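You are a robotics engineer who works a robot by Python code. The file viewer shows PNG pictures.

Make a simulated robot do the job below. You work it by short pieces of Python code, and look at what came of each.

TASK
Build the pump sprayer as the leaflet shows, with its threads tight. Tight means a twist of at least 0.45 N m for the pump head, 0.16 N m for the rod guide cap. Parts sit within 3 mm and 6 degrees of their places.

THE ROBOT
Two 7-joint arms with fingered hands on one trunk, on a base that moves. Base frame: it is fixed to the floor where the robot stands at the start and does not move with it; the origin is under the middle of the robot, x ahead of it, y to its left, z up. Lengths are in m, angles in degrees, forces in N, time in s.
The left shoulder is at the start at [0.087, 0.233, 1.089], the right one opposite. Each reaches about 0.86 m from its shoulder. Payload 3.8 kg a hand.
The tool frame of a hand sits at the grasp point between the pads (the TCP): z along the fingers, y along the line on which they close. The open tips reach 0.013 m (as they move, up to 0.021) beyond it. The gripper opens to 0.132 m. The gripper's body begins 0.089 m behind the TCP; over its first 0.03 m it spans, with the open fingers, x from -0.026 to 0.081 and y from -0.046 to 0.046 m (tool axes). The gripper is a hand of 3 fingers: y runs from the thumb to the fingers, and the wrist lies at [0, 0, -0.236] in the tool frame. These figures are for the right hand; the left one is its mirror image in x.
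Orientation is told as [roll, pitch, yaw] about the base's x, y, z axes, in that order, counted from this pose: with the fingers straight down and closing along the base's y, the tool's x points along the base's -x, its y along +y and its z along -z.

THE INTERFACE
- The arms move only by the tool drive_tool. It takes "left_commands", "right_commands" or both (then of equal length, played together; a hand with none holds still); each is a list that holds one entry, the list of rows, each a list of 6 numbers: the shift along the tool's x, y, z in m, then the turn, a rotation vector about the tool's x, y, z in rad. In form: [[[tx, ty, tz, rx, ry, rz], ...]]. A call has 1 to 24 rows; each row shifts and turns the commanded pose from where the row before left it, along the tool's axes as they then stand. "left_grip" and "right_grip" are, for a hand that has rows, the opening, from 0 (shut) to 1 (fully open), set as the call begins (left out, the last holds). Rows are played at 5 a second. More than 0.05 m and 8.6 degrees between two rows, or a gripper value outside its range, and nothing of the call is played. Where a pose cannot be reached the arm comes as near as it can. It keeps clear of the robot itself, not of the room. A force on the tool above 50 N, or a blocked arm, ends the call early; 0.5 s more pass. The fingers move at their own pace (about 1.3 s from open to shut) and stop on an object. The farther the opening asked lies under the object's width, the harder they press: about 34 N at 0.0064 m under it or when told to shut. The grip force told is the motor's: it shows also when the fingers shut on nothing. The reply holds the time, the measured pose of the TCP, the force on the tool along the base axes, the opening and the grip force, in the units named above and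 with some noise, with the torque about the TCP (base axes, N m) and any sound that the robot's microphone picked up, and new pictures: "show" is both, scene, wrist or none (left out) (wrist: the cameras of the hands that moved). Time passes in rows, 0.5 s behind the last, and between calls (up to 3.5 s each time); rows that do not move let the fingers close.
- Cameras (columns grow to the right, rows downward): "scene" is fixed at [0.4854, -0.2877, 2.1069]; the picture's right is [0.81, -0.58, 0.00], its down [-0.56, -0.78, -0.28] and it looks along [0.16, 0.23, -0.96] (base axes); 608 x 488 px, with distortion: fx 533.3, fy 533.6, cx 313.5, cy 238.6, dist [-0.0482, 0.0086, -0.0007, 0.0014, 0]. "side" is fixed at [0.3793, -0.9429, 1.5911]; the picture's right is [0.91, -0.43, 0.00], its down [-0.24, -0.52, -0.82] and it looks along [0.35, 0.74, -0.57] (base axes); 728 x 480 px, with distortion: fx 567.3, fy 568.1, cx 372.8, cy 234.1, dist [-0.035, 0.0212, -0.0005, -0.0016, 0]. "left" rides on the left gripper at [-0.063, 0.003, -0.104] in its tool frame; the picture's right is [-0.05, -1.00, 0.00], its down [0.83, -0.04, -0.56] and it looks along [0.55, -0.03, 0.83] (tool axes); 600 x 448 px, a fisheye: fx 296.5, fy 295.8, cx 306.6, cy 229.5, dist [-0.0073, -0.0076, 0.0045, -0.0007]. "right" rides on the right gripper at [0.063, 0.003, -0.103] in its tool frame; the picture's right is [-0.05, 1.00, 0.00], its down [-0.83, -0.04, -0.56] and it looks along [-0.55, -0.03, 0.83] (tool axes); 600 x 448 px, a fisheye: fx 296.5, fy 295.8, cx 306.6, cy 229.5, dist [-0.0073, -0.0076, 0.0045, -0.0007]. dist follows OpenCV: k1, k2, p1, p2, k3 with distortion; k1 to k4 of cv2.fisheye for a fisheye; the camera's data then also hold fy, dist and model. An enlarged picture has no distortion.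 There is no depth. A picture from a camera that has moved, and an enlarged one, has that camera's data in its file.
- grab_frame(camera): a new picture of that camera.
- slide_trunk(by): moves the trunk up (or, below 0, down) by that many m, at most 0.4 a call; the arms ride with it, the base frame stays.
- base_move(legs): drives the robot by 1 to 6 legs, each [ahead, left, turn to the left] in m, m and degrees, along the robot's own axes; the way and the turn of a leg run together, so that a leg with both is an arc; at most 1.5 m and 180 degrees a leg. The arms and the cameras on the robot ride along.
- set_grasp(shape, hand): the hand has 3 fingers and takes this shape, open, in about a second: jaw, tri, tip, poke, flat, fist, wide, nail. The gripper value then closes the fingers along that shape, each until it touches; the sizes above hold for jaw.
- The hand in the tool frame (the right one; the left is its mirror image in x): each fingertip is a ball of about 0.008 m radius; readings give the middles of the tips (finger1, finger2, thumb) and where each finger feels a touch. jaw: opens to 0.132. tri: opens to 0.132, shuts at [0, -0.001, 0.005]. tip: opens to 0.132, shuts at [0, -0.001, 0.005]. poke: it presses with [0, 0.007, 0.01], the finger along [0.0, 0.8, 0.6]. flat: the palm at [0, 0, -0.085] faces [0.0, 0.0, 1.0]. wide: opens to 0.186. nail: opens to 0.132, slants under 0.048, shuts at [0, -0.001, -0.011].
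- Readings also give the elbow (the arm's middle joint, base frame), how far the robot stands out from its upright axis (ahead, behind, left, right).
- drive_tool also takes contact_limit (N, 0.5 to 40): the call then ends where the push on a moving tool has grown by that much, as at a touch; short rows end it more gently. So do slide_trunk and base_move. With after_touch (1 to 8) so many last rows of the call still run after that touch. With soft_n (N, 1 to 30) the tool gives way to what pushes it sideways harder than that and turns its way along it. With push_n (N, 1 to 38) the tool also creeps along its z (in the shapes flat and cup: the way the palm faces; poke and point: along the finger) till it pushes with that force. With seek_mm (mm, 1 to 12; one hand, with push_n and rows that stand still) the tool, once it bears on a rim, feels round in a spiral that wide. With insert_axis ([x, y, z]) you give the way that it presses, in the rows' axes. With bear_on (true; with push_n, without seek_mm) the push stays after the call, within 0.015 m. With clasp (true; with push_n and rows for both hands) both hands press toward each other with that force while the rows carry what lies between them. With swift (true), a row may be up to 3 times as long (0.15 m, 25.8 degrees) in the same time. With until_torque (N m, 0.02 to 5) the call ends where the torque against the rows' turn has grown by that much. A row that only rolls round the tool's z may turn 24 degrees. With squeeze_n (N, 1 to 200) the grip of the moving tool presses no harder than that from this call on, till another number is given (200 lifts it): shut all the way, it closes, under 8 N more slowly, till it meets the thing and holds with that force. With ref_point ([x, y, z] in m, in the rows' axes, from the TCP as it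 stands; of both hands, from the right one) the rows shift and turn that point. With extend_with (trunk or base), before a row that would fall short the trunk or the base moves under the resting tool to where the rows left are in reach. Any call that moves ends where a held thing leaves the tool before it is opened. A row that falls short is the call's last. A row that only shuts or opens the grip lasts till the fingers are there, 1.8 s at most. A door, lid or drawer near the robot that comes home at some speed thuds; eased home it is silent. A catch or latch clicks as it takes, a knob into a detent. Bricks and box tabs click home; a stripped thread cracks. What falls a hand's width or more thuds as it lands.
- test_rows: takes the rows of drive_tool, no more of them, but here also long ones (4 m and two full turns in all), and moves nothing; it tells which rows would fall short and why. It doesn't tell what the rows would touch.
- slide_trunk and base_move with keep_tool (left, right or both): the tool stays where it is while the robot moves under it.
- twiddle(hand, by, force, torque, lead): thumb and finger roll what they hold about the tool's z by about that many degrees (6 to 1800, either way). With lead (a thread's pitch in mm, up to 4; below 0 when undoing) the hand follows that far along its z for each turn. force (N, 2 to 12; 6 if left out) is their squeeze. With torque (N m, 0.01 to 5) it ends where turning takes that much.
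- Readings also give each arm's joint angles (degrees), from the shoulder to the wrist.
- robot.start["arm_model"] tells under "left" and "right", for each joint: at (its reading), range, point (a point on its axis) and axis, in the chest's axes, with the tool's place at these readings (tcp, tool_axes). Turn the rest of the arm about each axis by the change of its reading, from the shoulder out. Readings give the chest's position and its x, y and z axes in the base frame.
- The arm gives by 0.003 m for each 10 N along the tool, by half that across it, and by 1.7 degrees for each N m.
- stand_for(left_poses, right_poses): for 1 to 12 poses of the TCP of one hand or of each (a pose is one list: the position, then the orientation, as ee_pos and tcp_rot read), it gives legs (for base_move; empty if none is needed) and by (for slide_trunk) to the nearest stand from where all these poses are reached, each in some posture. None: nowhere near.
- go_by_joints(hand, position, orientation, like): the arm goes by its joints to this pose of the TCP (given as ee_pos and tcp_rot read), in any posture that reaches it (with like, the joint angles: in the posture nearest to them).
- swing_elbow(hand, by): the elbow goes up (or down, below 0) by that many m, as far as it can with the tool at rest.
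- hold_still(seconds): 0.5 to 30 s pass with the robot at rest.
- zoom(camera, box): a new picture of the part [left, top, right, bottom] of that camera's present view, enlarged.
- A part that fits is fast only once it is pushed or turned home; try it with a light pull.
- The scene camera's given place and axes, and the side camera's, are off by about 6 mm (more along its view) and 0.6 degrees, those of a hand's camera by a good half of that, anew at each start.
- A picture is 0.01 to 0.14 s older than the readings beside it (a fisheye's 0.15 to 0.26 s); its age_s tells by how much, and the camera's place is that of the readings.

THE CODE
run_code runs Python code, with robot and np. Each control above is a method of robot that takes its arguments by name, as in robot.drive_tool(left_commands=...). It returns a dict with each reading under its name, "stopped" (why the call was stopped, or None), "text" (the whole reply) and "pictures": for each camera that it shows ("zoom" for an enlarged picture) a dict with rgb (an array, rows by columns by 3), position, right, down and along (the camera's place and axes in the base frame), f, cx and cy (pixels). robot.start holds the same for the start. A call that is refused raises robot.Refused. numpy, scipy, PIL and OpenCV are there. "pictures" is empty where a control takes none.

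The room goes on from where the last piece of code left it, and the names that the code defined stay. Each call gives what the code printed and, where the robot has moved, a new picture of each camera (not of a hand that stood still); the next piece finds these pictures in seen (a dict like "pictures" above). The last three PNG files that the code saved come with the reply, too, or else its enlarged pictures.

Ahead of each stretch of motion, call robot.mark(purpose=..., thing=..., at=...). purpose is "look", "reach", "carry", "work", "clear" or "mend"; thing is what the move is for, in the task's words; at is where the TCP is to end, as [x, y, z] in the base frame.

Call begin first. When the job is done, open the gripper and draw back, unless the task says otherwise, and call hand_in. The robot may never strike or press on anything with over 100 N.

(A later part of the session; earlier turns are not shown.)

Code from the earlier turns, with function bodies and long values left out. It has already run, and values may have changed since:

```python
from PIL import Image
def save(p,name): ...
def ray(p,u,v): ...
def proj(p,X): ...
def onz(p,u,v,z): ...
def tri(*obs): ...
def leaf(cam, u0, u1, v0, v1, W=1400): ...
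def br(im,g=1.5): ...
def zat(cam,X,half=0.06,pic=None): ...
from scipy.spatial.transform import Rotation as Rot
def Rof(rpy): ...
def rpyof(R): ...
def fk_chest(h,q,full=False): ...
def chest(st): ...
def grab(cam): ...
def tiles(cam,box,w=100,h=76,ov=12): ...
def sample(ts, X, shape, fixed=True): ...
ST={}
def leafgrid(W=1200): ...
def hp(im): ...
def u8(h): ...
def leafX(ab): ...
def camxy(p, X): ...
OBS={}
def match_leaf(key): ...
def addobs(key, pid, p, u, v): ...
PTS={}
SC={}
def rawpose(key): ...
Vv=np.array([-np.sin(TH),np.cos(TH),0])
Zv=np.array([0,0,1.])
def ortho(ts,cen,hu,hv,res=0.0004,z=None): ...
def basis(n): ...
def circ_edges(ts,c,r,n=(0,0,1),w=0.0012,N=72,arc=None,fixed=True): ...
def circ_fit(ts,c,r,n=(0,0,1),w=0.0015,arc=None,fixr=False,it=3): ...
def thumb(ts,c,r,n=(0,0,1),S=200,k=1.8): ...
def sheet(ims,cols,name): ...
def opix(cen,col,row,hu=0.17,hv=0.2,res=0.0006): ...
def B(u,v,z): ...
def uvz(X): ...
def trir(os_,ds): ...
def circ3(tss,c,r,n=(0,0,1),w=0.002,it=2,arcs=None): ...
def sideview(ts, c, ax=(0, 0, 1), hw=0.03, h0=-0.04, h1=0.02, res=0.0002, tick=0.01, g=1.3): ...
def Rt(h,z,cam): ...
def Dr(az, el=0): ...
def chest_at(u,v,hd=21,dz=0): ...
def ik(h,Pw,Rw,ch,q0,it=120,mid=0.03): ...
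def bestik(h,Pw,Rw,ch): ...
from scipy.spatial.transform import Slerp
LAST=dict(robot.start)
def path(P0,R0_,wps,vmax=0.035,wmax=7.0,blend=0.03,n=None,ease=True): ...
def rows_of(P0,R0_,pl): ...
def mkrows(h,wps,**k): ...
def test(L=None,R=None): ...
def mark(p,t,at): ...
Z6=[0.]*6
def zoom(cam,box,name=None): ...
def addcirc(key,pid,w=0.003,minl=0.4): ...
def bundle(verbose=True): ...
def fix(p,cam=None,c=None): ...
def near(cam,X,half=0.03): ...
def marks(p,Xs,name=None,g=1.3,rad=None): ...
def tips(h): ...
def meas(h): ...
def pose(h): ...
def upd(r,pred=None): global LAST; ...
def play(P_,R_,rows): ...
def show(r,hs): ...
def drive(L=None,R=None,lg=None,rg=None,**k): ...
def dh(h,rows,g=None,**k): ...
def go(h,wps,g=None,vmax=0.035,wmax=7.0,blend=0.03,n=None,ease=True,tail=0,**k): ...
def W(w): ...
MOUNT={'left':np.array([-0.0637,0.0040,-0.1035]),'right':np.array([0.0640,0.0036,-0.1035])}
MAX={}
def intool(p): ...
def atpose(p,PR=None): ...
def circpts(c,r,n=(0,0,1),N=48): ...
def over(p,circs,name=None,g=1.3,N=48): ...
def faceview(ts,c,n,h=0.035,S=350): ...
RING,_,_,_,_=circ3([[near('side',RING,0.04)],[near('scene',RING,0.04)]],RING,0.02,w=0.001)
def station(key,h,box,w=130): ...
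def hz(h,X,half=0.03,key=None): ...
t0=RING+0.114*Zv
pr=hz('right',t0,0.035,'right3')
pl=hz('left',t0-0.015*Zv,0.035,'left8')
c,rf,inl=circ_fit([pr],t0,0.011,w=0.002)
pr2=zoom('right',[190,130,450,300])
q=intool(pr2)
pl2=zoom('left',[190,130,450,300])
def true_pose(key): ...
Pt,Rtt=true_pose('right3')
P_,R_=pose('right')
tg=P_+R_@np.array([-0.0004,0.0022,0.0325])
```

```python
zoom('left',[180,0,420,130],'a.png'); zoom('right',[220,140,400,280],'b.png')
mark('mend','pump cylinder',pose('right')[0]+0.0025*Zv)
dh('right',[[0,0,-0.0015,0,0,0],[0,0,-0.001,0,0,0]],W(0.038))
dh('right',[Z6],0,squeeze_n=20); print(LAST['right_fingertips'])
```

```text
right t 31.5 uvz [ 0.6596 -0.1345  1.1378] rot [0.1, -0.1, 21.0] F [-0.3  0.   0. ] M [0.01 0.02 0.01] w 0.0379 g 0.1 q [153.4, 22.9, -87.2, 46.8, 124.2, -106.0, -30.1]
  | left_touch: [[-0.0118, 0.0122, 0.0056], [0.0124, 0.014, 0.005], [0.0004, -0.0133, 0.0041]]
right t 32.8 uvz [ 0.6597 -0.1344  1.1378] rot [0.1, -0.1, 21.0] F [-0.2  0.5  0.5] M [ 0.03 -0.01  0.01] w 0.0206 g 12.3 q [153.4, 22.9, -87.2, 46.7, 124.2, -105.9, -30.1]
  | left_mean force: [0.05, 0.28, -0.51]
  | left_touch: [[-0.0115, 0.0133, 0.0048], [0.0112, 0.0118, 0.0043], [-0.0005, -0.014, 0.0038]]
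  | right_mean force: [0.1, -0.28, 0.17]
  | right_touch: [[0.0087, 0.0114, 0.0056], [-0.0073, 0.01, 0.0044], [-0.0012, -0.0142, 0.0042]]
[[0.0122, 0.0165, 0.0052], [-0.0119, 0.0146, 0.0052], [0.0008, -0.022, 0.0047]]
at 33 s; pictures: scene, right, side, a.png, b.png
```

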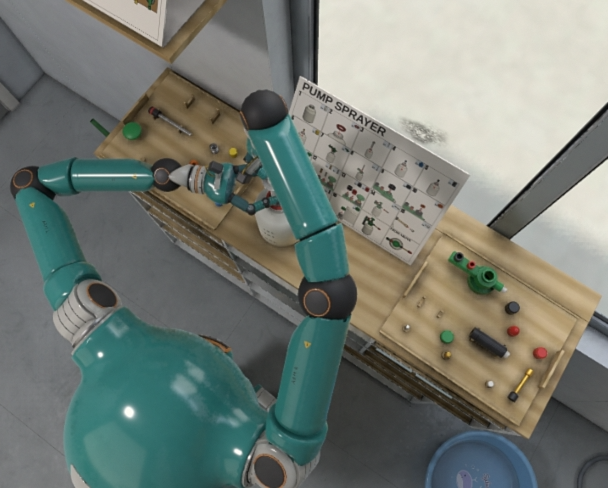

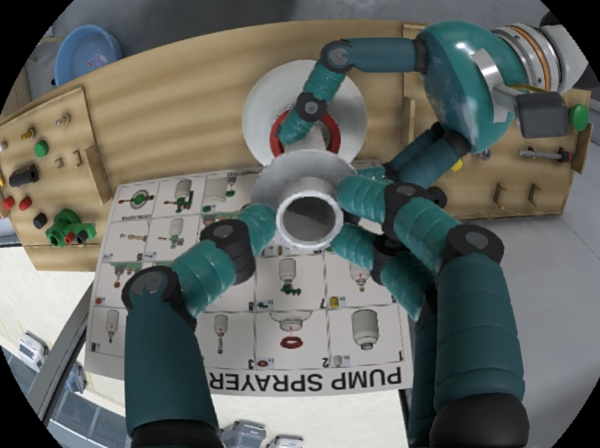

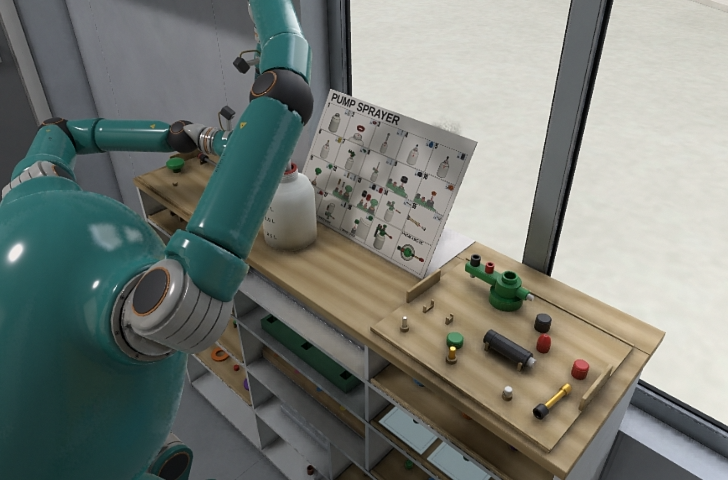

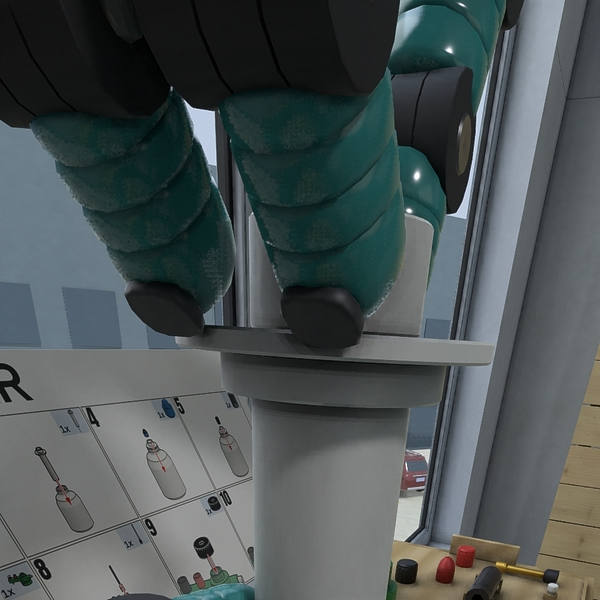

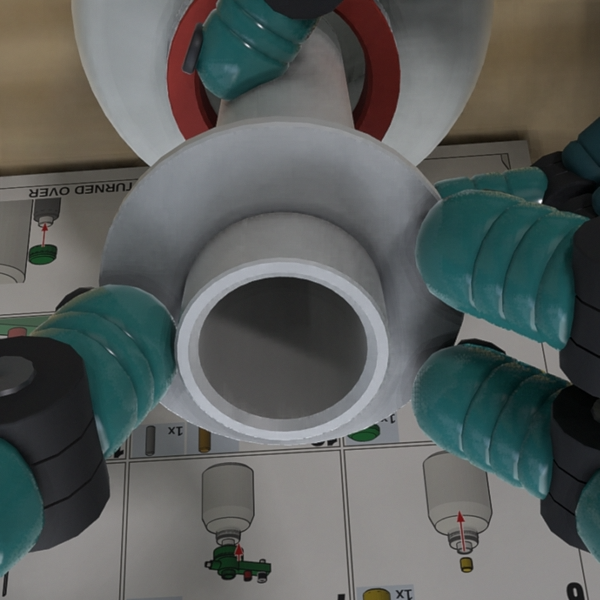

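```python
P_,R_=pose('left'); mark('clear','pump cylinder',P_-0.06*R_[:,2])
dh('left',[Z6],W(0.042))
Pr,Rr_=pose('right'); tg=Pr+B(0,-0.001,-0.083)
Lr=mkrows('left',[(P_-0.06*R_[:,2],None)],vmax=0.02)
Rr=[Z6]*2+mkrows('right',[(tg,None)],vmax=0.015); Lr+=[Z6]*(len(Rr)-len(Lr))
mark('carry','pump cylinder',tg)
r=drive(Lr,Rr)
```

```text
left t 33.9 uvz [ 0.658  -0.1329  1.0559] rot [-130.7, -90.0, 86.9] F [-0.6 -0.5  0. ] M [ 0.   -0.02  0.01] w 0.0425 g 0.0 q [58.2, 84.0, -28.1, 128.2, -31.0, 8.2, -151.9]
  | left_mean force: [0.1, 0.18, -0.15]
  | right_mean force: [0.02, -0.39, -0.1]
  | right_touch: [[0.0089, 0.011, 0.0048], [-0.0076, 0.0098, 0.0047], [-0.0007, -0.0143, 0.0041]]
left t 36.2 uvz [ 0.6322 -0.0785  1.0562] rot [-129.7, -90.0, 85.8] F [ 0.3 -0.9  0.2] M [-0.01 -0.03 -0.05] w 0.0425 g 0.1 q [32.0, 81.6, 0.2, 128.7, -34.1, 19.6, -149.8]
right t 36.2 uvz [ 0.6598 -0.1356  1.0546] rot [0.1, 0.0, 21.0] F [-0.2  0.2 -0.3] M [ 0.01 -0.01  0.02] w 0.0203 g 13.4 q [146.0, 27.7, -87.4, 64.1, 120.6, -95.3, -22.5]
  | right_touch: [[0.0093, 0.0113, 0.004], [-0.0081, 0.01, 0.0049], [-0.0009, -0.0143, 0.0034]]
at 36 s; pictures: scene, right, left, side
```

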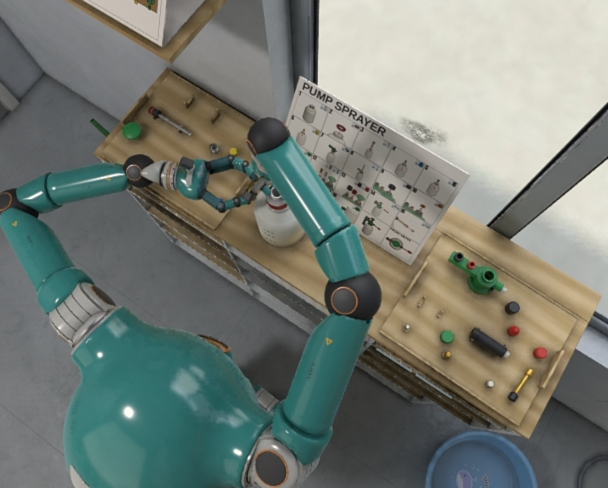

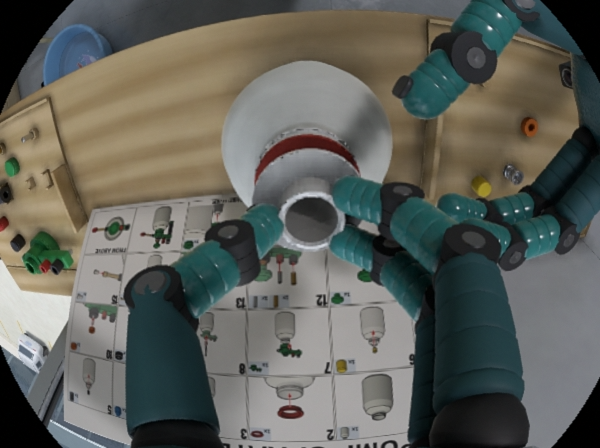

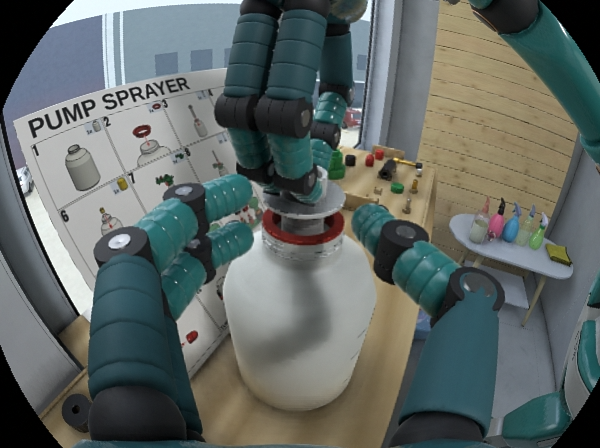

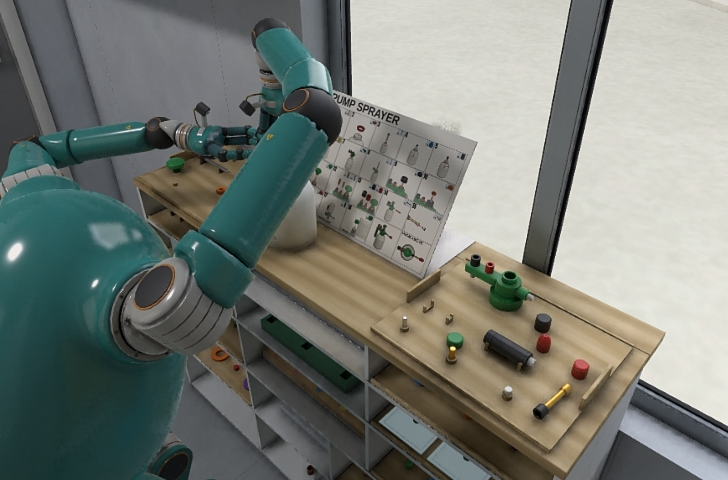

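```python
station('left9','left',[0,65,280,440]); match_leaf('left9'); station('right4','right',[60,130,440,420]); match_leaf('right4'); bundle()
pl=hz('left',RING+0.012*Zv,0.04,'left9'); ps=near('side',RING+0.01*Zv,0.04); pr=hz('right',RING+0.025*Zv,0.045,'right4')
a=sideview([pl],RING,hw=0.035,h0=-0.02,h1=0.04,res=0.00012,tick=0.005); b=sideview([ps],RING,hw=0.035,h0=-0.02,h1=0.04,res=0.00012,tick=0.005); c=sideview([pr],RING,hw=0.035,h0=-0.02,h1=0.04,res=0.00012,tick=0.005)
Image.fromarray(np.hstack([a,b,c])).save('a.png')
for p in (pl,ps,pr): e=np.cross(RING-fix(p)['position'],Zv); print(uvz(e/np.linalg.norm(e)))
```

```text
left9 400 58 [0.1445 0.218 ]
right4 634 90 [0.1488 0.1489]
scene [-4.  -4.2  1.1] [ 0.51 -0.11 -0.77] sd [1.4 1.3 1.4] [0.06 0.07 0.05]
side [-1.5 -1.5  0.8] [0.16 0.04 0.01] sd [1.4 1.3 1.6] [0.05 0.06 0.06]
left [ 1.5 -1.7 -0.6] [ 0.16 -0.13 -0.04] sd [0.5 0.4 0.5] [0.07 0.06 0.06]
right [-2.1 -2.3  2.2] [ 0.16 -0.21  0.26] sd [0.9 0.7 0.6] [0.08 0.06 0.06]
scene0 205 med 0.04 max 0.66 mm
side0 197 med 0.04 max 1.67 mm
right0 139 med 0.05 max 2.34 mm [0.3 0.4 0.2] [ 0.02 -0.    0.04]
left0 5 med 0.10 max 0.17 mm [ 1.1 -0.1  0.1] [0.01 0.12 0.04]
right2 89 med 0.03 max 0.28 mm [ 0.8 -0.3 -0.2] [-0.    0.01 -0.05]
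left2 4 med 0.10 max 0.13 mm [-1.   0.   0.3] [-0.01 -0.05 -0.01]
left3 2 med 0.09 max 0.10 mm [-0.1 -1.   0.2] [0.03 0.01 0.01]
left4 53 med 0.03 max 0.54 mm [ 0.3  1.2 -1.8] [ 0.   -0.08 -0.05]
left6 2 med 0.18 max 0.21 mm [0.7 0.3 0.5] [0. 0. 0.]
left7 70 med 0.03 max 0.25 mm [-1.4 -0.4 -1.4] [-0.15 -0.06  0.07]
right3 117 med 0.03 max 0.24 mm [-3.9 -0.3  0.3] [ 0.01  0.01 -0.01]
left8 73 med 0.02 max 0.11 mm [ 0.  -0.   0.8] [0.04 0.07 0.02]
left9 58 med 0.03 max 0.16 mm [ 0.2 -0.   0.5] [ 0.08 -0.02 -0.09]
right4 90 med 0.04 max 0.10 mm [ 0.5 -0.1 -0.2] [-0.01 -0.05  0.05]
lthumb0 [-0.8 -0.5 -0.4]
rthumb0 [-0.1 -0.2 -0.3]
[-0.9122 -0.4097  0.    ]
[ 0.8066 -0.5911  0.    ]
[-0.0482 -0.9988  0.    ]
at 36 s; pictures: a.png
```

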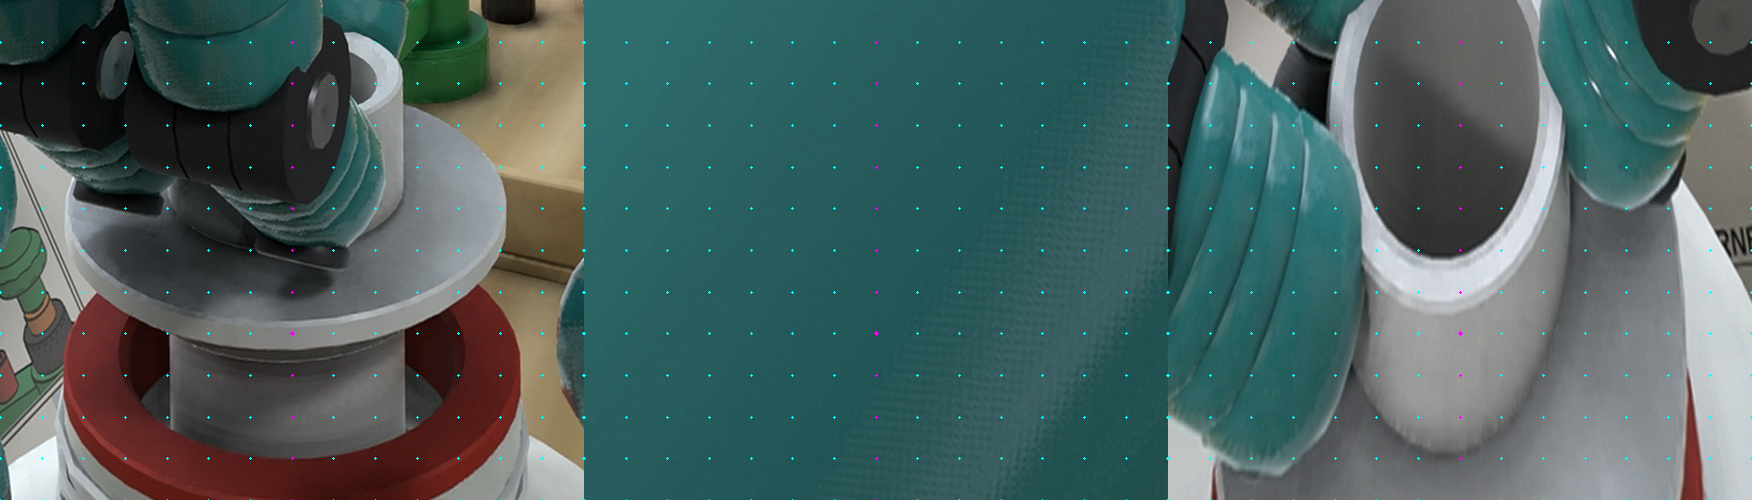

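```python
OBS.pop('right3'); OBS.pop('left7')
P_,R_=pose('right'); d=B(-0.0004,-0.0009,0)
mark('carry','pump cylinder',P_+d-0.013*Zv)
r=go('right',[(P_+d-0.003*Zv,None),(P_+d-0.015*Zv,None)],vmax=0.003,blend=0,ease=False,contact_limit=3,tail=1)
pl=hz('left',RING+0.012*Zv,0.04,'left9')
Image.fromarray(sideview([pl],RING,hw=0.035,h0=-0.03,h1=0.03,res=0.00012,tick=0.005)).save('a.png')
```

```text
right t 37.7 uvz [ 0.6594 -0.1369  1.0398] rot [0.1, 0.1, 20.9] F [-1.   0.4  0.2] M [0.02 0.02 0.02] w 0.0203 g 14.2 q [146.3, 28.4, -89.7, 66.3, 121.7, -92.7, -22.1]
  | right_touch: [[0.01, 0.0112, 0.0037], [-0.0072, 0.0102, 0.0044], [-0.0007, -0.0141, 0.0045]]
at 38 s; pictures: scene, right, side, a.png
```

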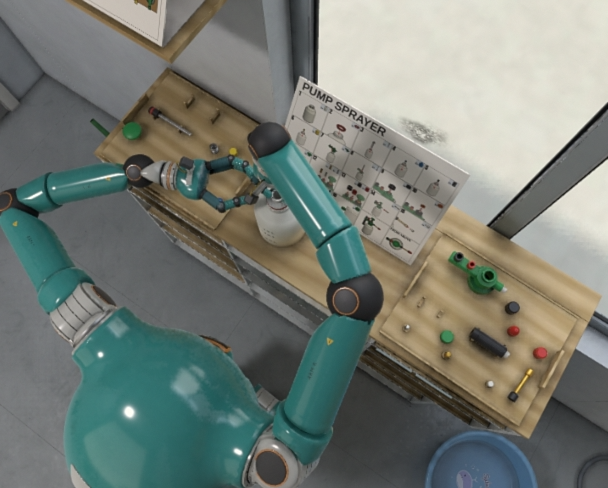

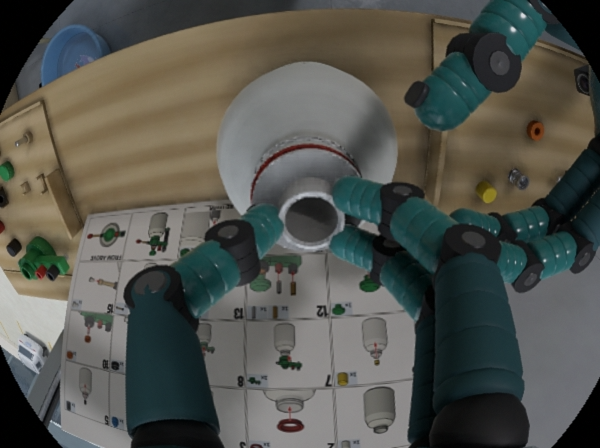

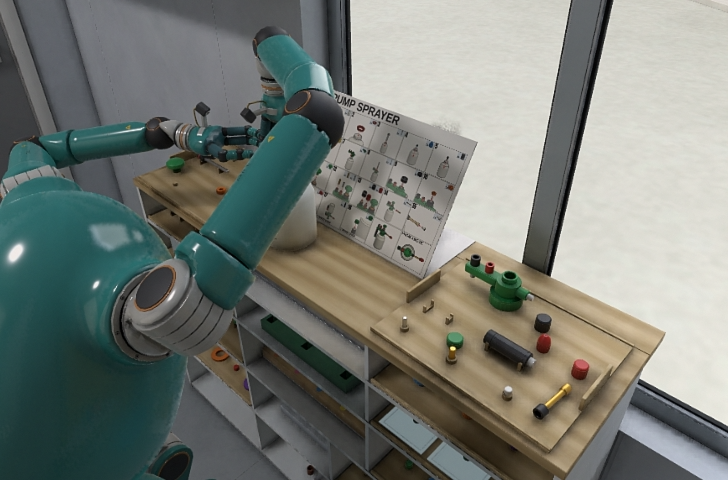

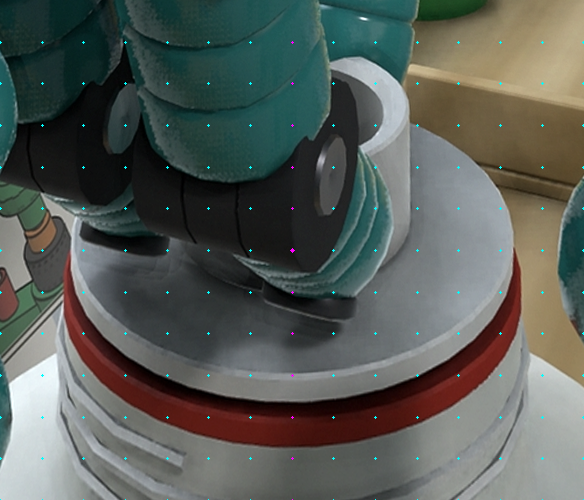

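```python
P_,R_=pose('right')
r=go('right',[(P_-0.004*Zv,None)],vmax=0.0013,blend=0,ease=False,contact_limit=3,tail=1)
pl=hz('left',RING+0.012*Zv,0.04,'left9')
Image.fromarray(sideview([pl],RING,hw=0.035,h0=-0.03,h1=0.03,res=0.00012,tick=0.005)).save('a.png')
```

```text
STOPPED: stopped in row 3 (right hand): the force on the tool changed by as much as was asked; the commanded pose now lies on the row's line, as far along as the tool got
right t 38.9 uvz [ 0.6589 -0.1366  1.0387] rot [0.1, 0.1, 20.9] F [-0.1  0.6  0.6] M [0.01 0.01 0.  ] w 0.0202 g 16.6 q [146.2, 28.4, -89.6, 66.4, 121.6, -92.7, -22.1]
  | right_touch: [[0.009, 0.0099, 0.0038], [-0.0079, 0.0088, 0.0045], [-0.0013, -0.014, 0.0042]]
  | stopped in row 3 (right hand): the force on the tool changed by as much as was asked; the commanded pose now lies on the row's line, as far along as the tool got
at 39 s; pictures: scene, side, a.png
```

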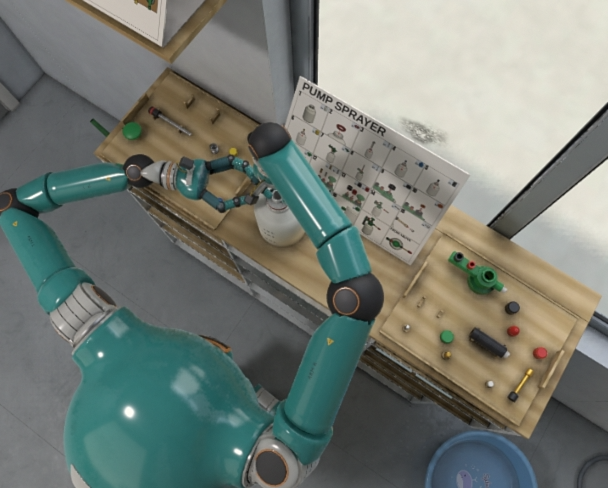

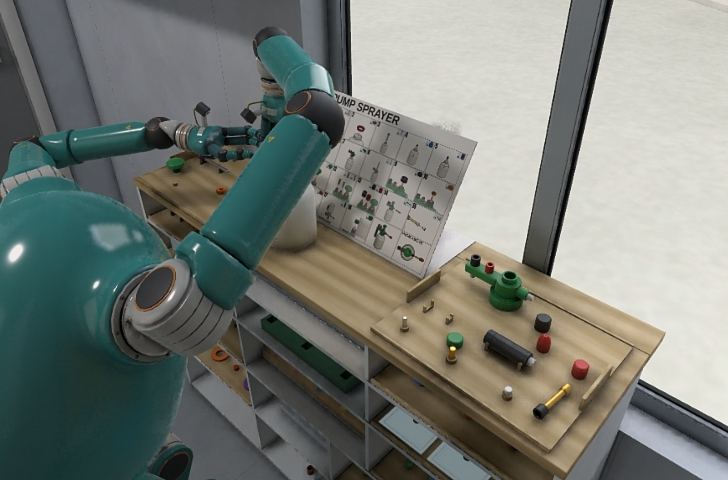

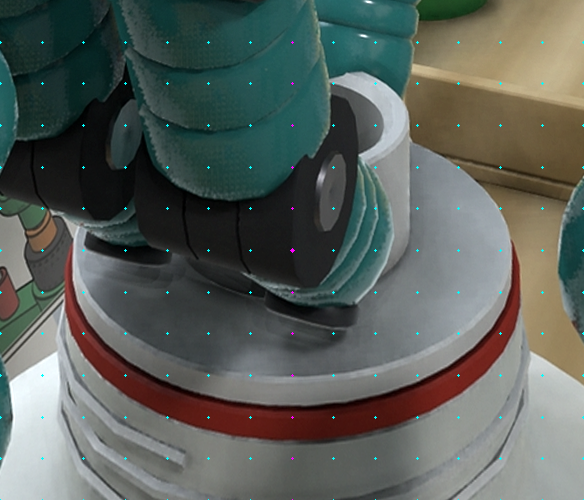

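```python
bundle(False)
ks=('scene0','side0','right2'); tss=[ST[k] for k in ks]
h0=B(0.7905,-0.6175,0.912)
sheet([br(ortho(ts,h0+0.03*Vv,0.04,0.08,0.0003),1.3) for ts in tss],1,'a.png')
b0=B(0.6145,0.0267,0.867)
ks2=('scene0','side0','left2','left3'); 
sheet([br(ortho(ST[k],b0,0.02,0.02,0.00012),1.3) for k in ks2],4,'b.png')
```

```text
at 39 s; pictures: a.png, b.png
```

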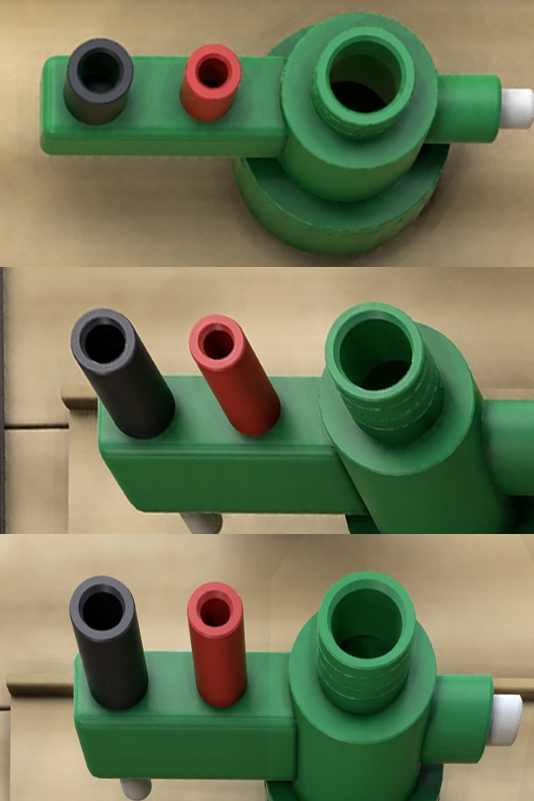

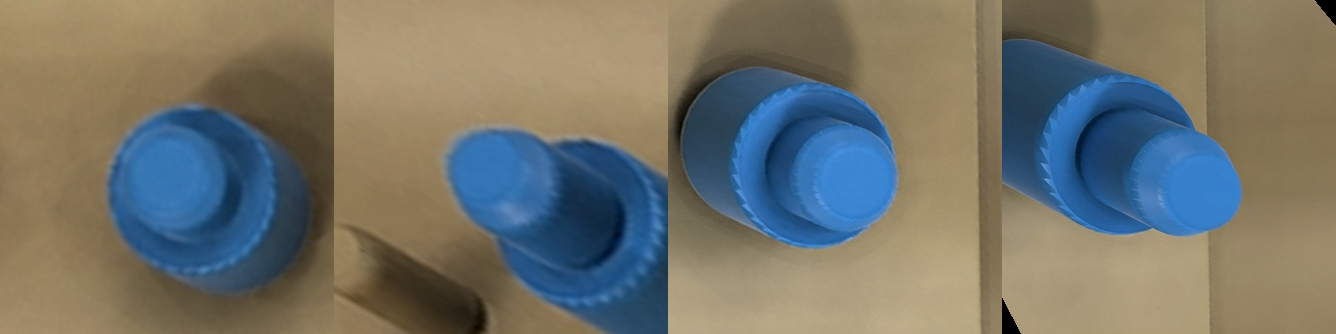

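```python
def tripix(ks,cen,hu,hv,res,px):
    os_=[fix(ST[k][0])['position'] for k in ks]
    return trir(os_,[opix(cen,*p,hu,hv,res)-o for p,o in zip(px,os_)])
HD={}
for n,px,r0 in (('boss',[(365,75),(374,83),(367,88)],0.0148),('rs',[(213,70),(216,75),(215,76)],0.0079),('bs',[(101,71),(102,76),(102,76)],0.010)):
    c,e=tripix(ks,h0+0.03*Vv,0.04,0.08,0.0003,px); c2,r,e2,rs,inl=circ3(tss,c,r0,w=0.0007); print(n,uvz(c),e,uvz(c2),e2,rs,inl); HD[n]=c2
BLUE,e=tripix(ks2,b0,0.02,0.02,0.00012,[(172,173),(492-334,166),(851-668,176),(1200-1002,191)]); print(uvz(BLUE),e)
hb=HD['boss']
Image.fromarray(np.hstack([sideview(ST[k],hb,hw=0.1 if k=='right2' else 0.06,h0=-0.11,h1=0.03,res=0.00025) for k in ('right2','side0')])).save('a.png')
RLs=Rt('left',-Zv,Dr(-65)); RRh=Rt('right',-Zv,Dr(90))
Pl,Rl=pose('left'); Pr,Rr_=pose('right')
preB=BLUE.copy(); preB[2]=0.895; preH=hb+0.045*Zv
Sl=Slerp([0,1],Rot.from_matrix([Rl,RLs])); Sr=Slerp([0,1],Rot.from_matrix([Rr_,RRh]))
wl=[(B(0.618,-0.01,1.02),Sl(0.4).as_matrix()),(preB+0.03*Zv,Sl(0.95).as_matrix()),(preB,RLs,0.02)]
wr=[(Pr+0.03*Zv,Rr_,0.02),(B(0.68,-0.3,1.07),Sr(0.35).as_matrix()),(B(0.76,-0.55,1.02),Sr(0.9).as_matrix()),(preH,RRh,0.025)]
Lr=mkrows('left',wl,wmax=7.5); Rr=mkrows('right',wr,wmax=7.5,vmax=0.04); n=max(len(Lr),len(Rr))+1
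Lr+=[Z6]*(n-len(Lr)); Rr+=[Z6]*(n-len(Rr)); print(n); r=test(Lr,Rr)
```

```text
boss [ 0.8094 -0.6178  0.9083] [0.22, 0.29, 0.38] [ 0.8092 -0.6176  0.9087] [0.15, 0.15, 0.23] [14.78 14.62 15.  ] [np.float64(0.76), np.float64(0.85), np.float64(0.81)]
rs [ 0.8099 -0.5716  0.9105] [0.17, 0.28, 0.25] [ 0.8096 -0.5716  0.911 ] [0.08, 0.04, 0.11] [8.32 8.15 8.11] [np.float64(0.76), np.float64(0.68), np.float64(0.81)]
bs [ 0.8093 -0.5376  0.9109] [0.39, 0.43, 0.13] [ 0.8099 -0.5375  0.9106] [0.06, 0.11, 0.06] [ 9.73  9.98 10.02] [np.float64(0.76), np.float64(0.67), np.float64(0.83)]
[0.6133 0.0255 0.8687] [0.14, 0.11, 0.52, 0.63]
19
every row is in reach
left fingertips at the last pose, as now bent (base frame): [[0.592, 0.256, 0.89], [0.575, 0.273, 0.89], [0.543, 0.222, 0.891]]
right fingertips at the last pose, as now bent (base frame): [[0.988, -0.269, 0.952], [0.996, -0.292, 0.952], [0.96, -0.293, 0.952]]
at 39 s; pictures: scene, side, a.png
```

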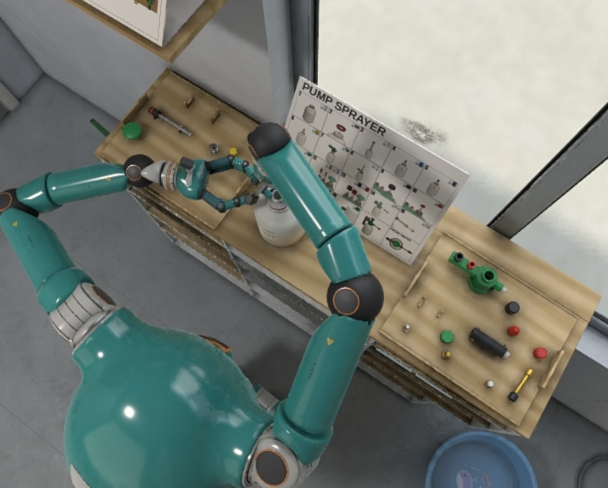

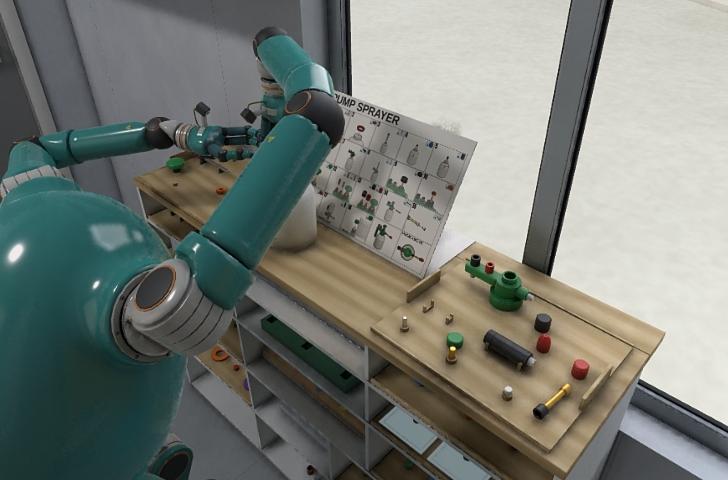

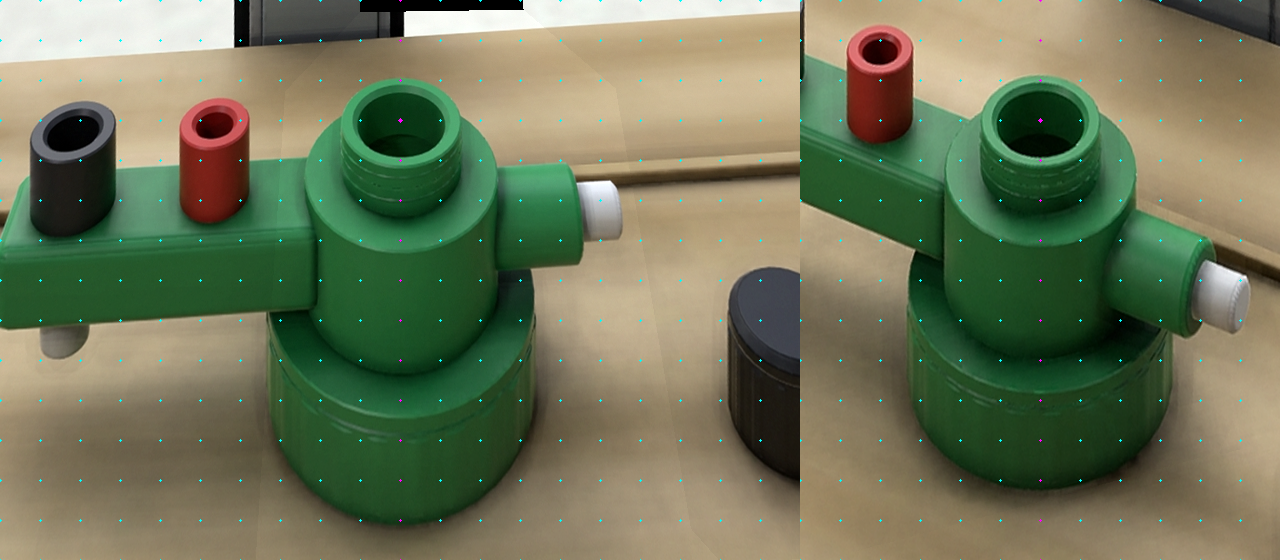

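```python
mark('clear','pump cylinder',Pr+0.03*Zv)
dh('right',[Z6],W(0.036))
Pr,Rr_=pose('right')
Lr=mkrows('left',wl,wmax=7.5); Rr=mkrows('right',wr,wmax=7.5,vmax=0.04); n=max(len(Lr),len(Rr))+1
Lr+=[Z6]*(n-len(Lr)); Rr+=[Z6]*(n-len(Rr))
mark('reach','blue valve',preB)
r=drive(Lr,Rr,lg=W(0.034))
```

```text
right t 40.2 uvz [ 0.6587 -0.1363  1.0386] rot [0.1, 0.1, 20.9] F [ 0.  -0.2 -0.4] M [-0.01 -0.02  0.01] w 0.0358 g 0.0 q [146.3, 28.3, -89.6, 66.4, 121.6, -92.7, -21.9]
  | left_mean force: [-0.09, -0.17, -0.19]
  | right_mean force: [-0.24, 0.26, 0.28]
left t 44.2 uvz [0.613  0.0254 0.8949] rot [-0.2, -0.1, -43.9] F [-0.6  0.2 -0.3] M [-0.01  0.04  0.02] w 0.0333 g 0.1 q [-15.6, 146.0, 37.7, 109.9, -54.3, 60.2, -110.7]
right t 44.2 uvz [ 0.8096 -0.6176  0.9543] rot [0.0, 0.1, -69.0] F [-0.5 -0.   1.1] M [-0.01 -0.02  0.  ] w 0.0362 g 0.2 q [128.9, 63.6, -106.6, 43.5, 116.6, -90.6, 3.8]
at 44 s; pictures: scene, right, left, side
```

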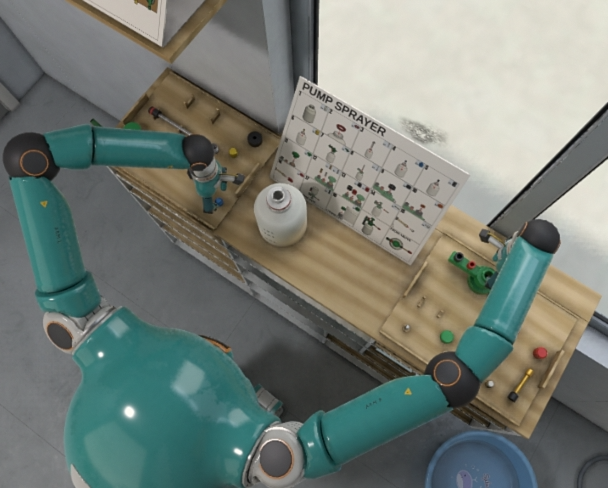

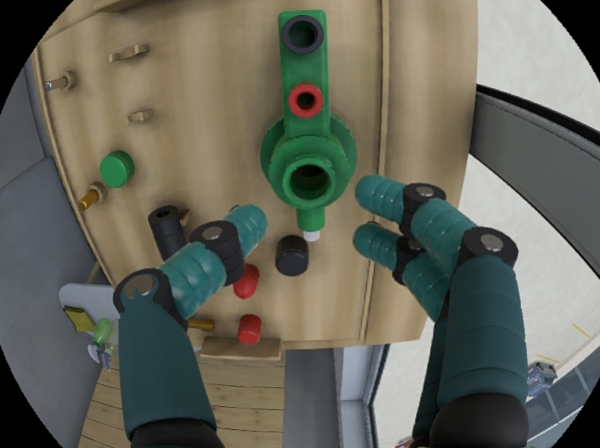

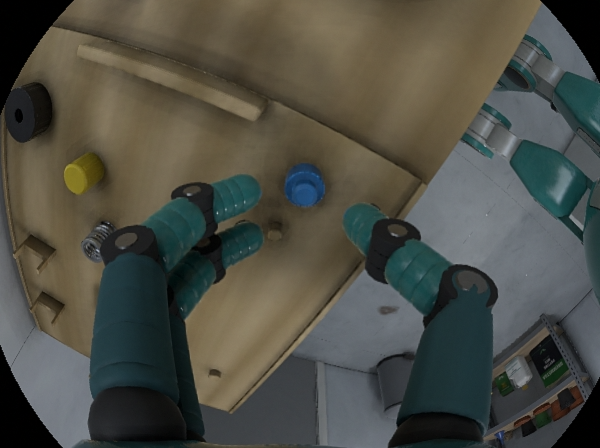

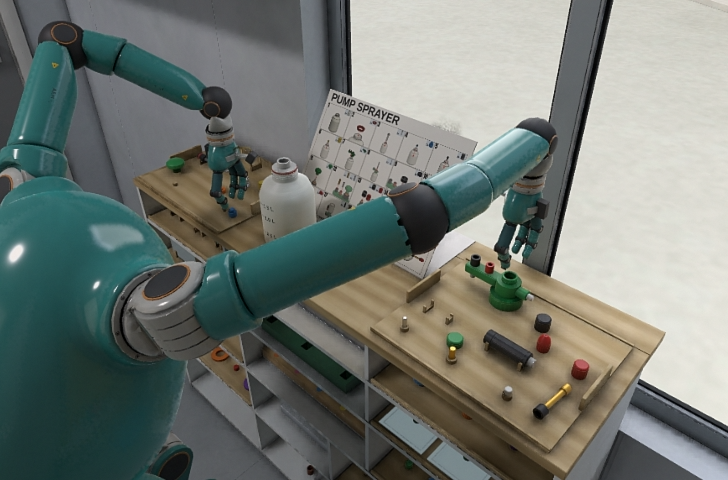

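```python
p=hz('left',BLUE,0.025); P_,R_=pose('left')
c,rf,inl=circ_fit([p],BLUE,0.0045,w=0.001); print(uvz(c),rf,inl,R_.T@(c-P_))
a=over(p,[(BLUE,0.0045),(BLUE-0.008*Zv,0.0093),(BLUE-0.021*Zv,0.01)])
b=marks(intool(zoom('left',[190,130,450,300])),np.array(LAST['left_fingertips']),rad=0.008)
Image.fromarray(np.hstack([a,b])).save('a.png')
m0=RING+0.018*Zv
ps=near('side',m0,0.035); pc_=near('scene',m0,0.035)
MOUTH,r,e,rs,inl=circ3([[ps],[pc_]],m0,0.011,w=0.0012); print(uvz(MOUTH),r,e,rs,inl)
Image.fromarray(np.hstack([over(ps,[(MOUTH,r)])[:479],over(pc_,[(MOUTH,r)])[:479]])).save('b.png')
Image.fromarray(sideview([near('side',BLUE,0.025)],BLUE,hw=0.02,h0=-0.035,h1=0.01,res=0.0001,tick=0.005)).save('c.png')
```

```text
[0.6126 0.0266 0.8687] 0.0045106654096771686 0.9444444444444444 [0.0013 0.0003 0.0262]
[ 0.6583 -0.1376  1.0398] 0.010880428248736869 [0.28, 0.28] [10.87 10.89] [np.float64(0.39), np.float64(1.0)]
at 44 s; pictures: a.png, b.png, c.png
```

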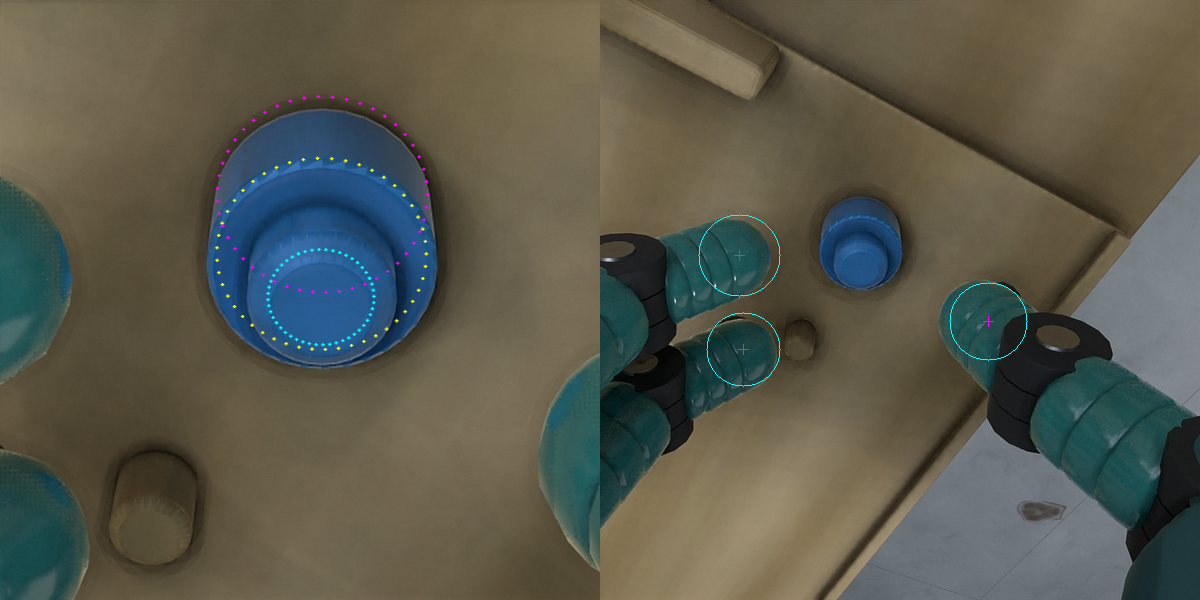

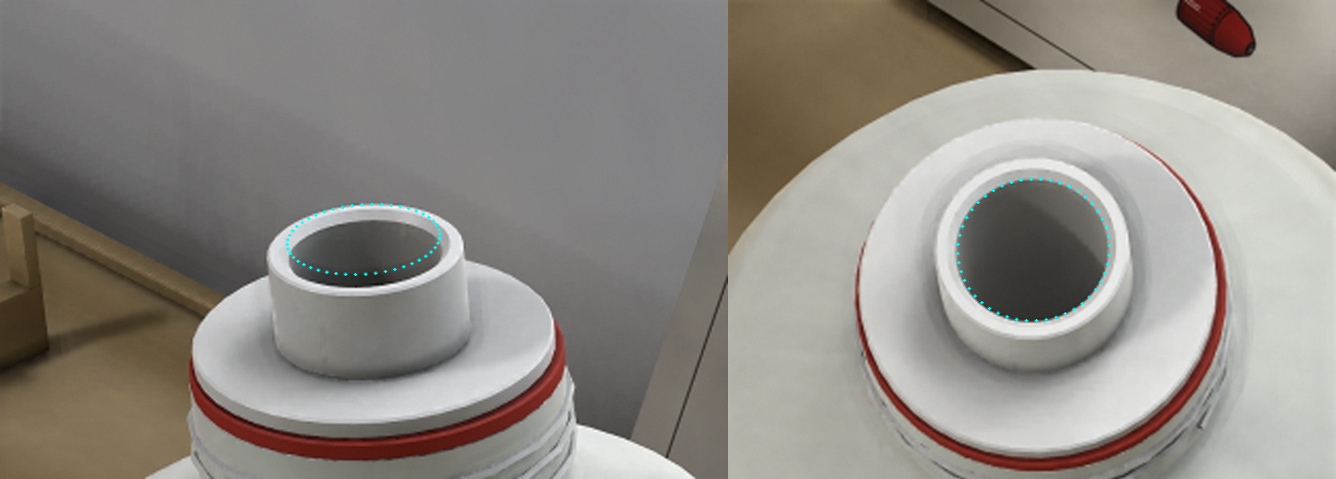

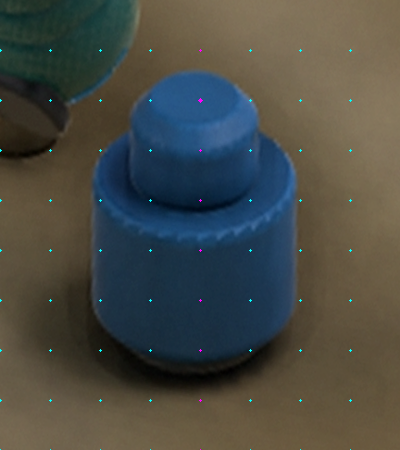

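```python
TADJ={'left':np.array([0.0011,0,0,0,0,0]),'right':np.zeros(6)}
def intool(p):
    h=p['cam']; q={k:v for k,v in p.items() if k!='sc'}; q['position']=MOUNT[h]; q['right'],q['down'],q['along']=MAX[h].T; q['sc']=TADJ[h]; return q
def hz(h,X,half=0.03,key=None):
    p=atpose(near(h,X,half)); p['sc']=SC[key] if key in SC else TADJ[h]; return p
MOUTH,r,e,rs,inl=circ3([[ps],[pc_]],MOUTH+B(-0.0003,-0.0003,-0.002),0.0109,w=0.0007); print(uvz(MOUTH),r,e,rs,inl)
print(uvz(LAST['left_elbow']))
P_,R_=pose('left'); p=hz('left',BLUE,0.025); c,rf,inl=circ_fit([p],BLUE,0.0045,w=0.001); print(R_.T@(c-P_))
g=c-R_@np.array([0,0.001,0]); g[2]=0.8632
hv=MOUTH.copy(); hv[2]=1.062
wps=[(g,RLs),(g+0.04*Zv,RLs),(B(0.61,0.0,1.0),RLs),(B(0.635,-0.07,1.07),RLs),(hv,RLs)]
rows=mkrows('left',wps); r=test(rows)
```

```text
[ 0.659  -0.1366  1.0365] 0.010923128275087346 [0.04, 0.04] [10.92 10.93] [np.float64(0.72), np.float64(1.0)]
[0.4033 0.1933 1.2636]
[0.0006 0.0003 0.0262]
left hand would fall short: row 8, 9, 10, 11 (row 8: joint 2 at its end (1 is at the shoulder); short by 0.028 m and 0.0 degrees; another posture of the arm reaches the last pose; with extend_with the robot looks for a place from which the rows are in reach)
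left fingertips at the last pose, as now bent (base frame): [[0.691, 0.118, 1.057], [0.673, 0.135, 1.056], [0.646, 0.09, 1.058]]
at 44 s; pictures: scene, side, 375_zoom.png
```

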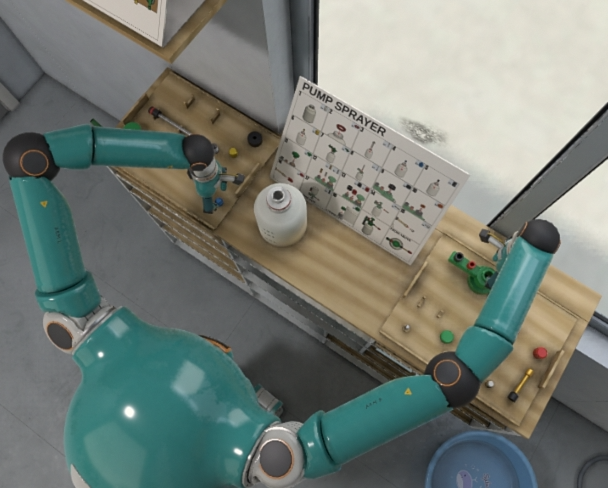

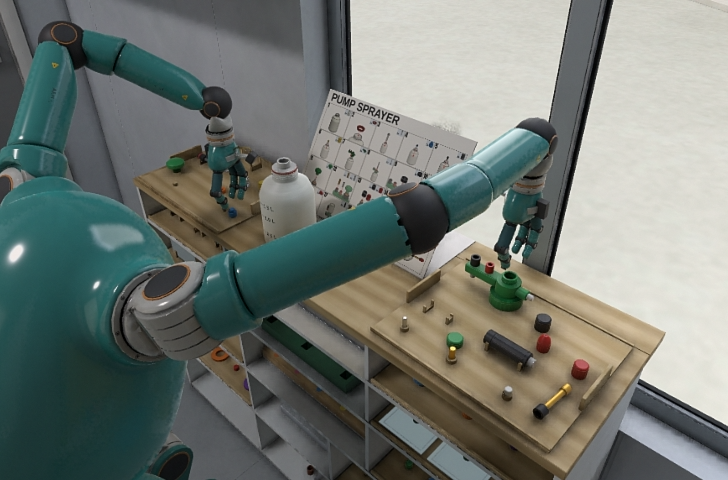

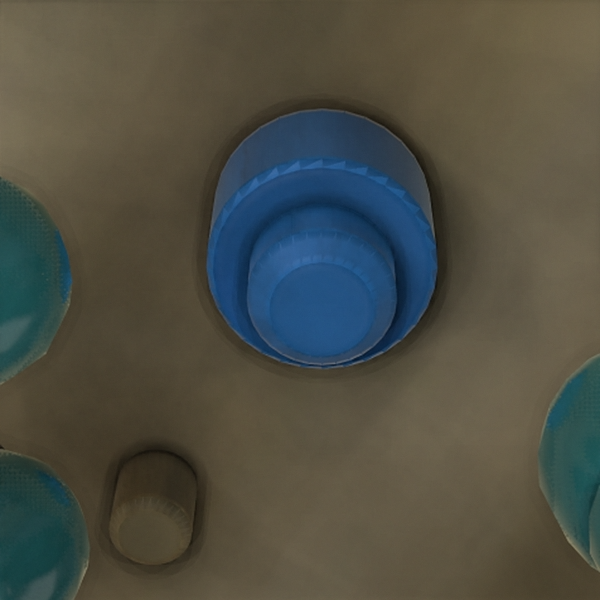

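```python
def selfmotion(h,q0,sgn,steps=40,ds=5,PR=None):
    c,Rc=chest(LAST); q=np.array(q0,float); Pt,At=fk_chest(h,q); prev=None; out=[]
    for k in range(steps):
        P_,A,pts,ax=fk_chest(h,q,True); J=np.vstack([np.cross(ax,P_-pts).T,0.3*ax.T]); nv=np.linalg.svd(J)[2][-1]
        nv=nv*(sgn*np.sign(nv[0]) if prev is None else np.sign(nv@prev)); prev=nv; q=q+nv*ds
        for i in range(3):
            P_,A,pts,ax=fk_chest(h,q,True); J=np.vstack([np.cross(ax,P_-pts).T,0.3*ax.T]); e=np.r_[Pt-P_,0.3*Rot.from_matrix(At@A.T).as_rotvec()]; q=q+np.degrees(np.linalg.pinv(J)@e)
        out.append((q.copy(),uvz(c+Rc@pts[3])))
    return out
for q,e in selfmotion('left',LAST['left_joint angles'],1,steps=50)[::4]: print(q.round(0),e.round(3))
c,rf,inl=circ_fit([p],BLUE+R_@np.array([0.0013,-0.0008,0]),0.0045,w=0.001); print(R_.T@(c-P_),rf,inl)
```

```text
[ -14.  148.   35.  110.  -52.   59. -112.] [0.404 0.188 1.271]
[  -7.  155.   24.  110.  -42.   52. -119.] [0.4   0.155 1.297]
[  -4.  162.   15.  111.  -31.   47. -129.] [0.397 0.117 1.316]
[  -2.  170.    8.  111.  -18.   43. -139.] [0.395 0.079 1.328]
[  -1.  177.    2.  111.   -5.   42. -151.] [0.394 0.041 1.334]
[  -1.  185.   -3.  111.    9.   42. -162.] [0.394 0.003 1.333]
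[  -2.  192.   -9.  111.   22.   44. -174.] [ 0.395 -0.036  1.326]
[  -4.  200.  -15.  111.   35.   48. -184.] [ 0.398 -0.076  1.311]
[  -7.  208.  -22.  110.   47.   55. -194.] [ 0.402 -0.115  1.287]
[ -11.  217.  -31.  110.   57.   63. -201.] [ 0.408 -0.152  1.254]
[ -18.  225.  -41.  110.   66.   72. -206.] [ 0.414 -0.18   1.213]
[ -26.  231.  -53.  109.   73.   81. -210.] [ 0.421 -0.199  1.169]
[ -36.  235.  -65.  109.   80.   90. -212.] [ 0.427 -0.207  1.126]
[ 0.0017 -0.0008  0.0262] 0.004890727766524681 0.5972222222222222
at 44 s; pictures: none, as the robot has not moved
```

```python
for q,e in selfmotion('left',LAST['left_joint angles'],-1,steps=70)[::4]: print(q.round(0),e.round(3))
over(p,[(c,rf),(BLUE+R_@np.array([0.0013,-0.0008,0]),0.0045)],'a.png')
```

```text
[ -18.  145.   41.  110.  -56.   62. -109.] [0.406 0.202 1.257]
[ -28.  140.   54.  109.  -63.   68. -105.] [0.411 0.224 1.228]
[ -39.  137.   68.  109.  -69.   74. -103.] [0.414 0.238 1.202]
[ -51.  136.   82.  109.  -73.   79. -101.] [0.418 0.248 1.177]
[-63. 136.  97. 109. -78.  85. -99.] [0.421 0.255 1.152]
[-74. 137. 111. 109. -82.  90. -98.] [0.424 0.258 1.125]
[-86. 140. 125. 109. -87.  97. -98.] [0.428 0.259 1.095]
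[-96. 144. 139. 110. -92. 104. -98.] [0.432 0.253 1.059]
[-104.  151.  152.  110.  -98.  113.  -98.] [0.436 0.239 1.017]
[-109.  160.  163.  111. -106.  123. -101.] [0.441 0.214 0.974]
[-112.  170.  172.  111. -116.  133. -106.] [0.445 0.18  0.936]
[-113.  179.  179.  111. -127.  142. -113.] [0.448 0.141 0.909]
[-113.  187.  185.  111. -140.  148. -123.] [0.451 0.104 0.892]
[-112.  193.  190.  111. -154.  151. -134.] [0.452 0.073 0.883]
[-111.  198.  194.  111. -168.  153. -146.] [0.453 0.044 0.879]
[-109.  203.  198.  111. -183.  154. -158.] [0.454 0.017 0.878]
[-107.  208.  202.  110. -197.  153. -171.] [ 0.454 -0.01   0.88 ]
[-105.  213.  207.  110. -211.  150. -182.] [ 0.454 -0.039  0.886]
at 44 s; pictures: a.png
```

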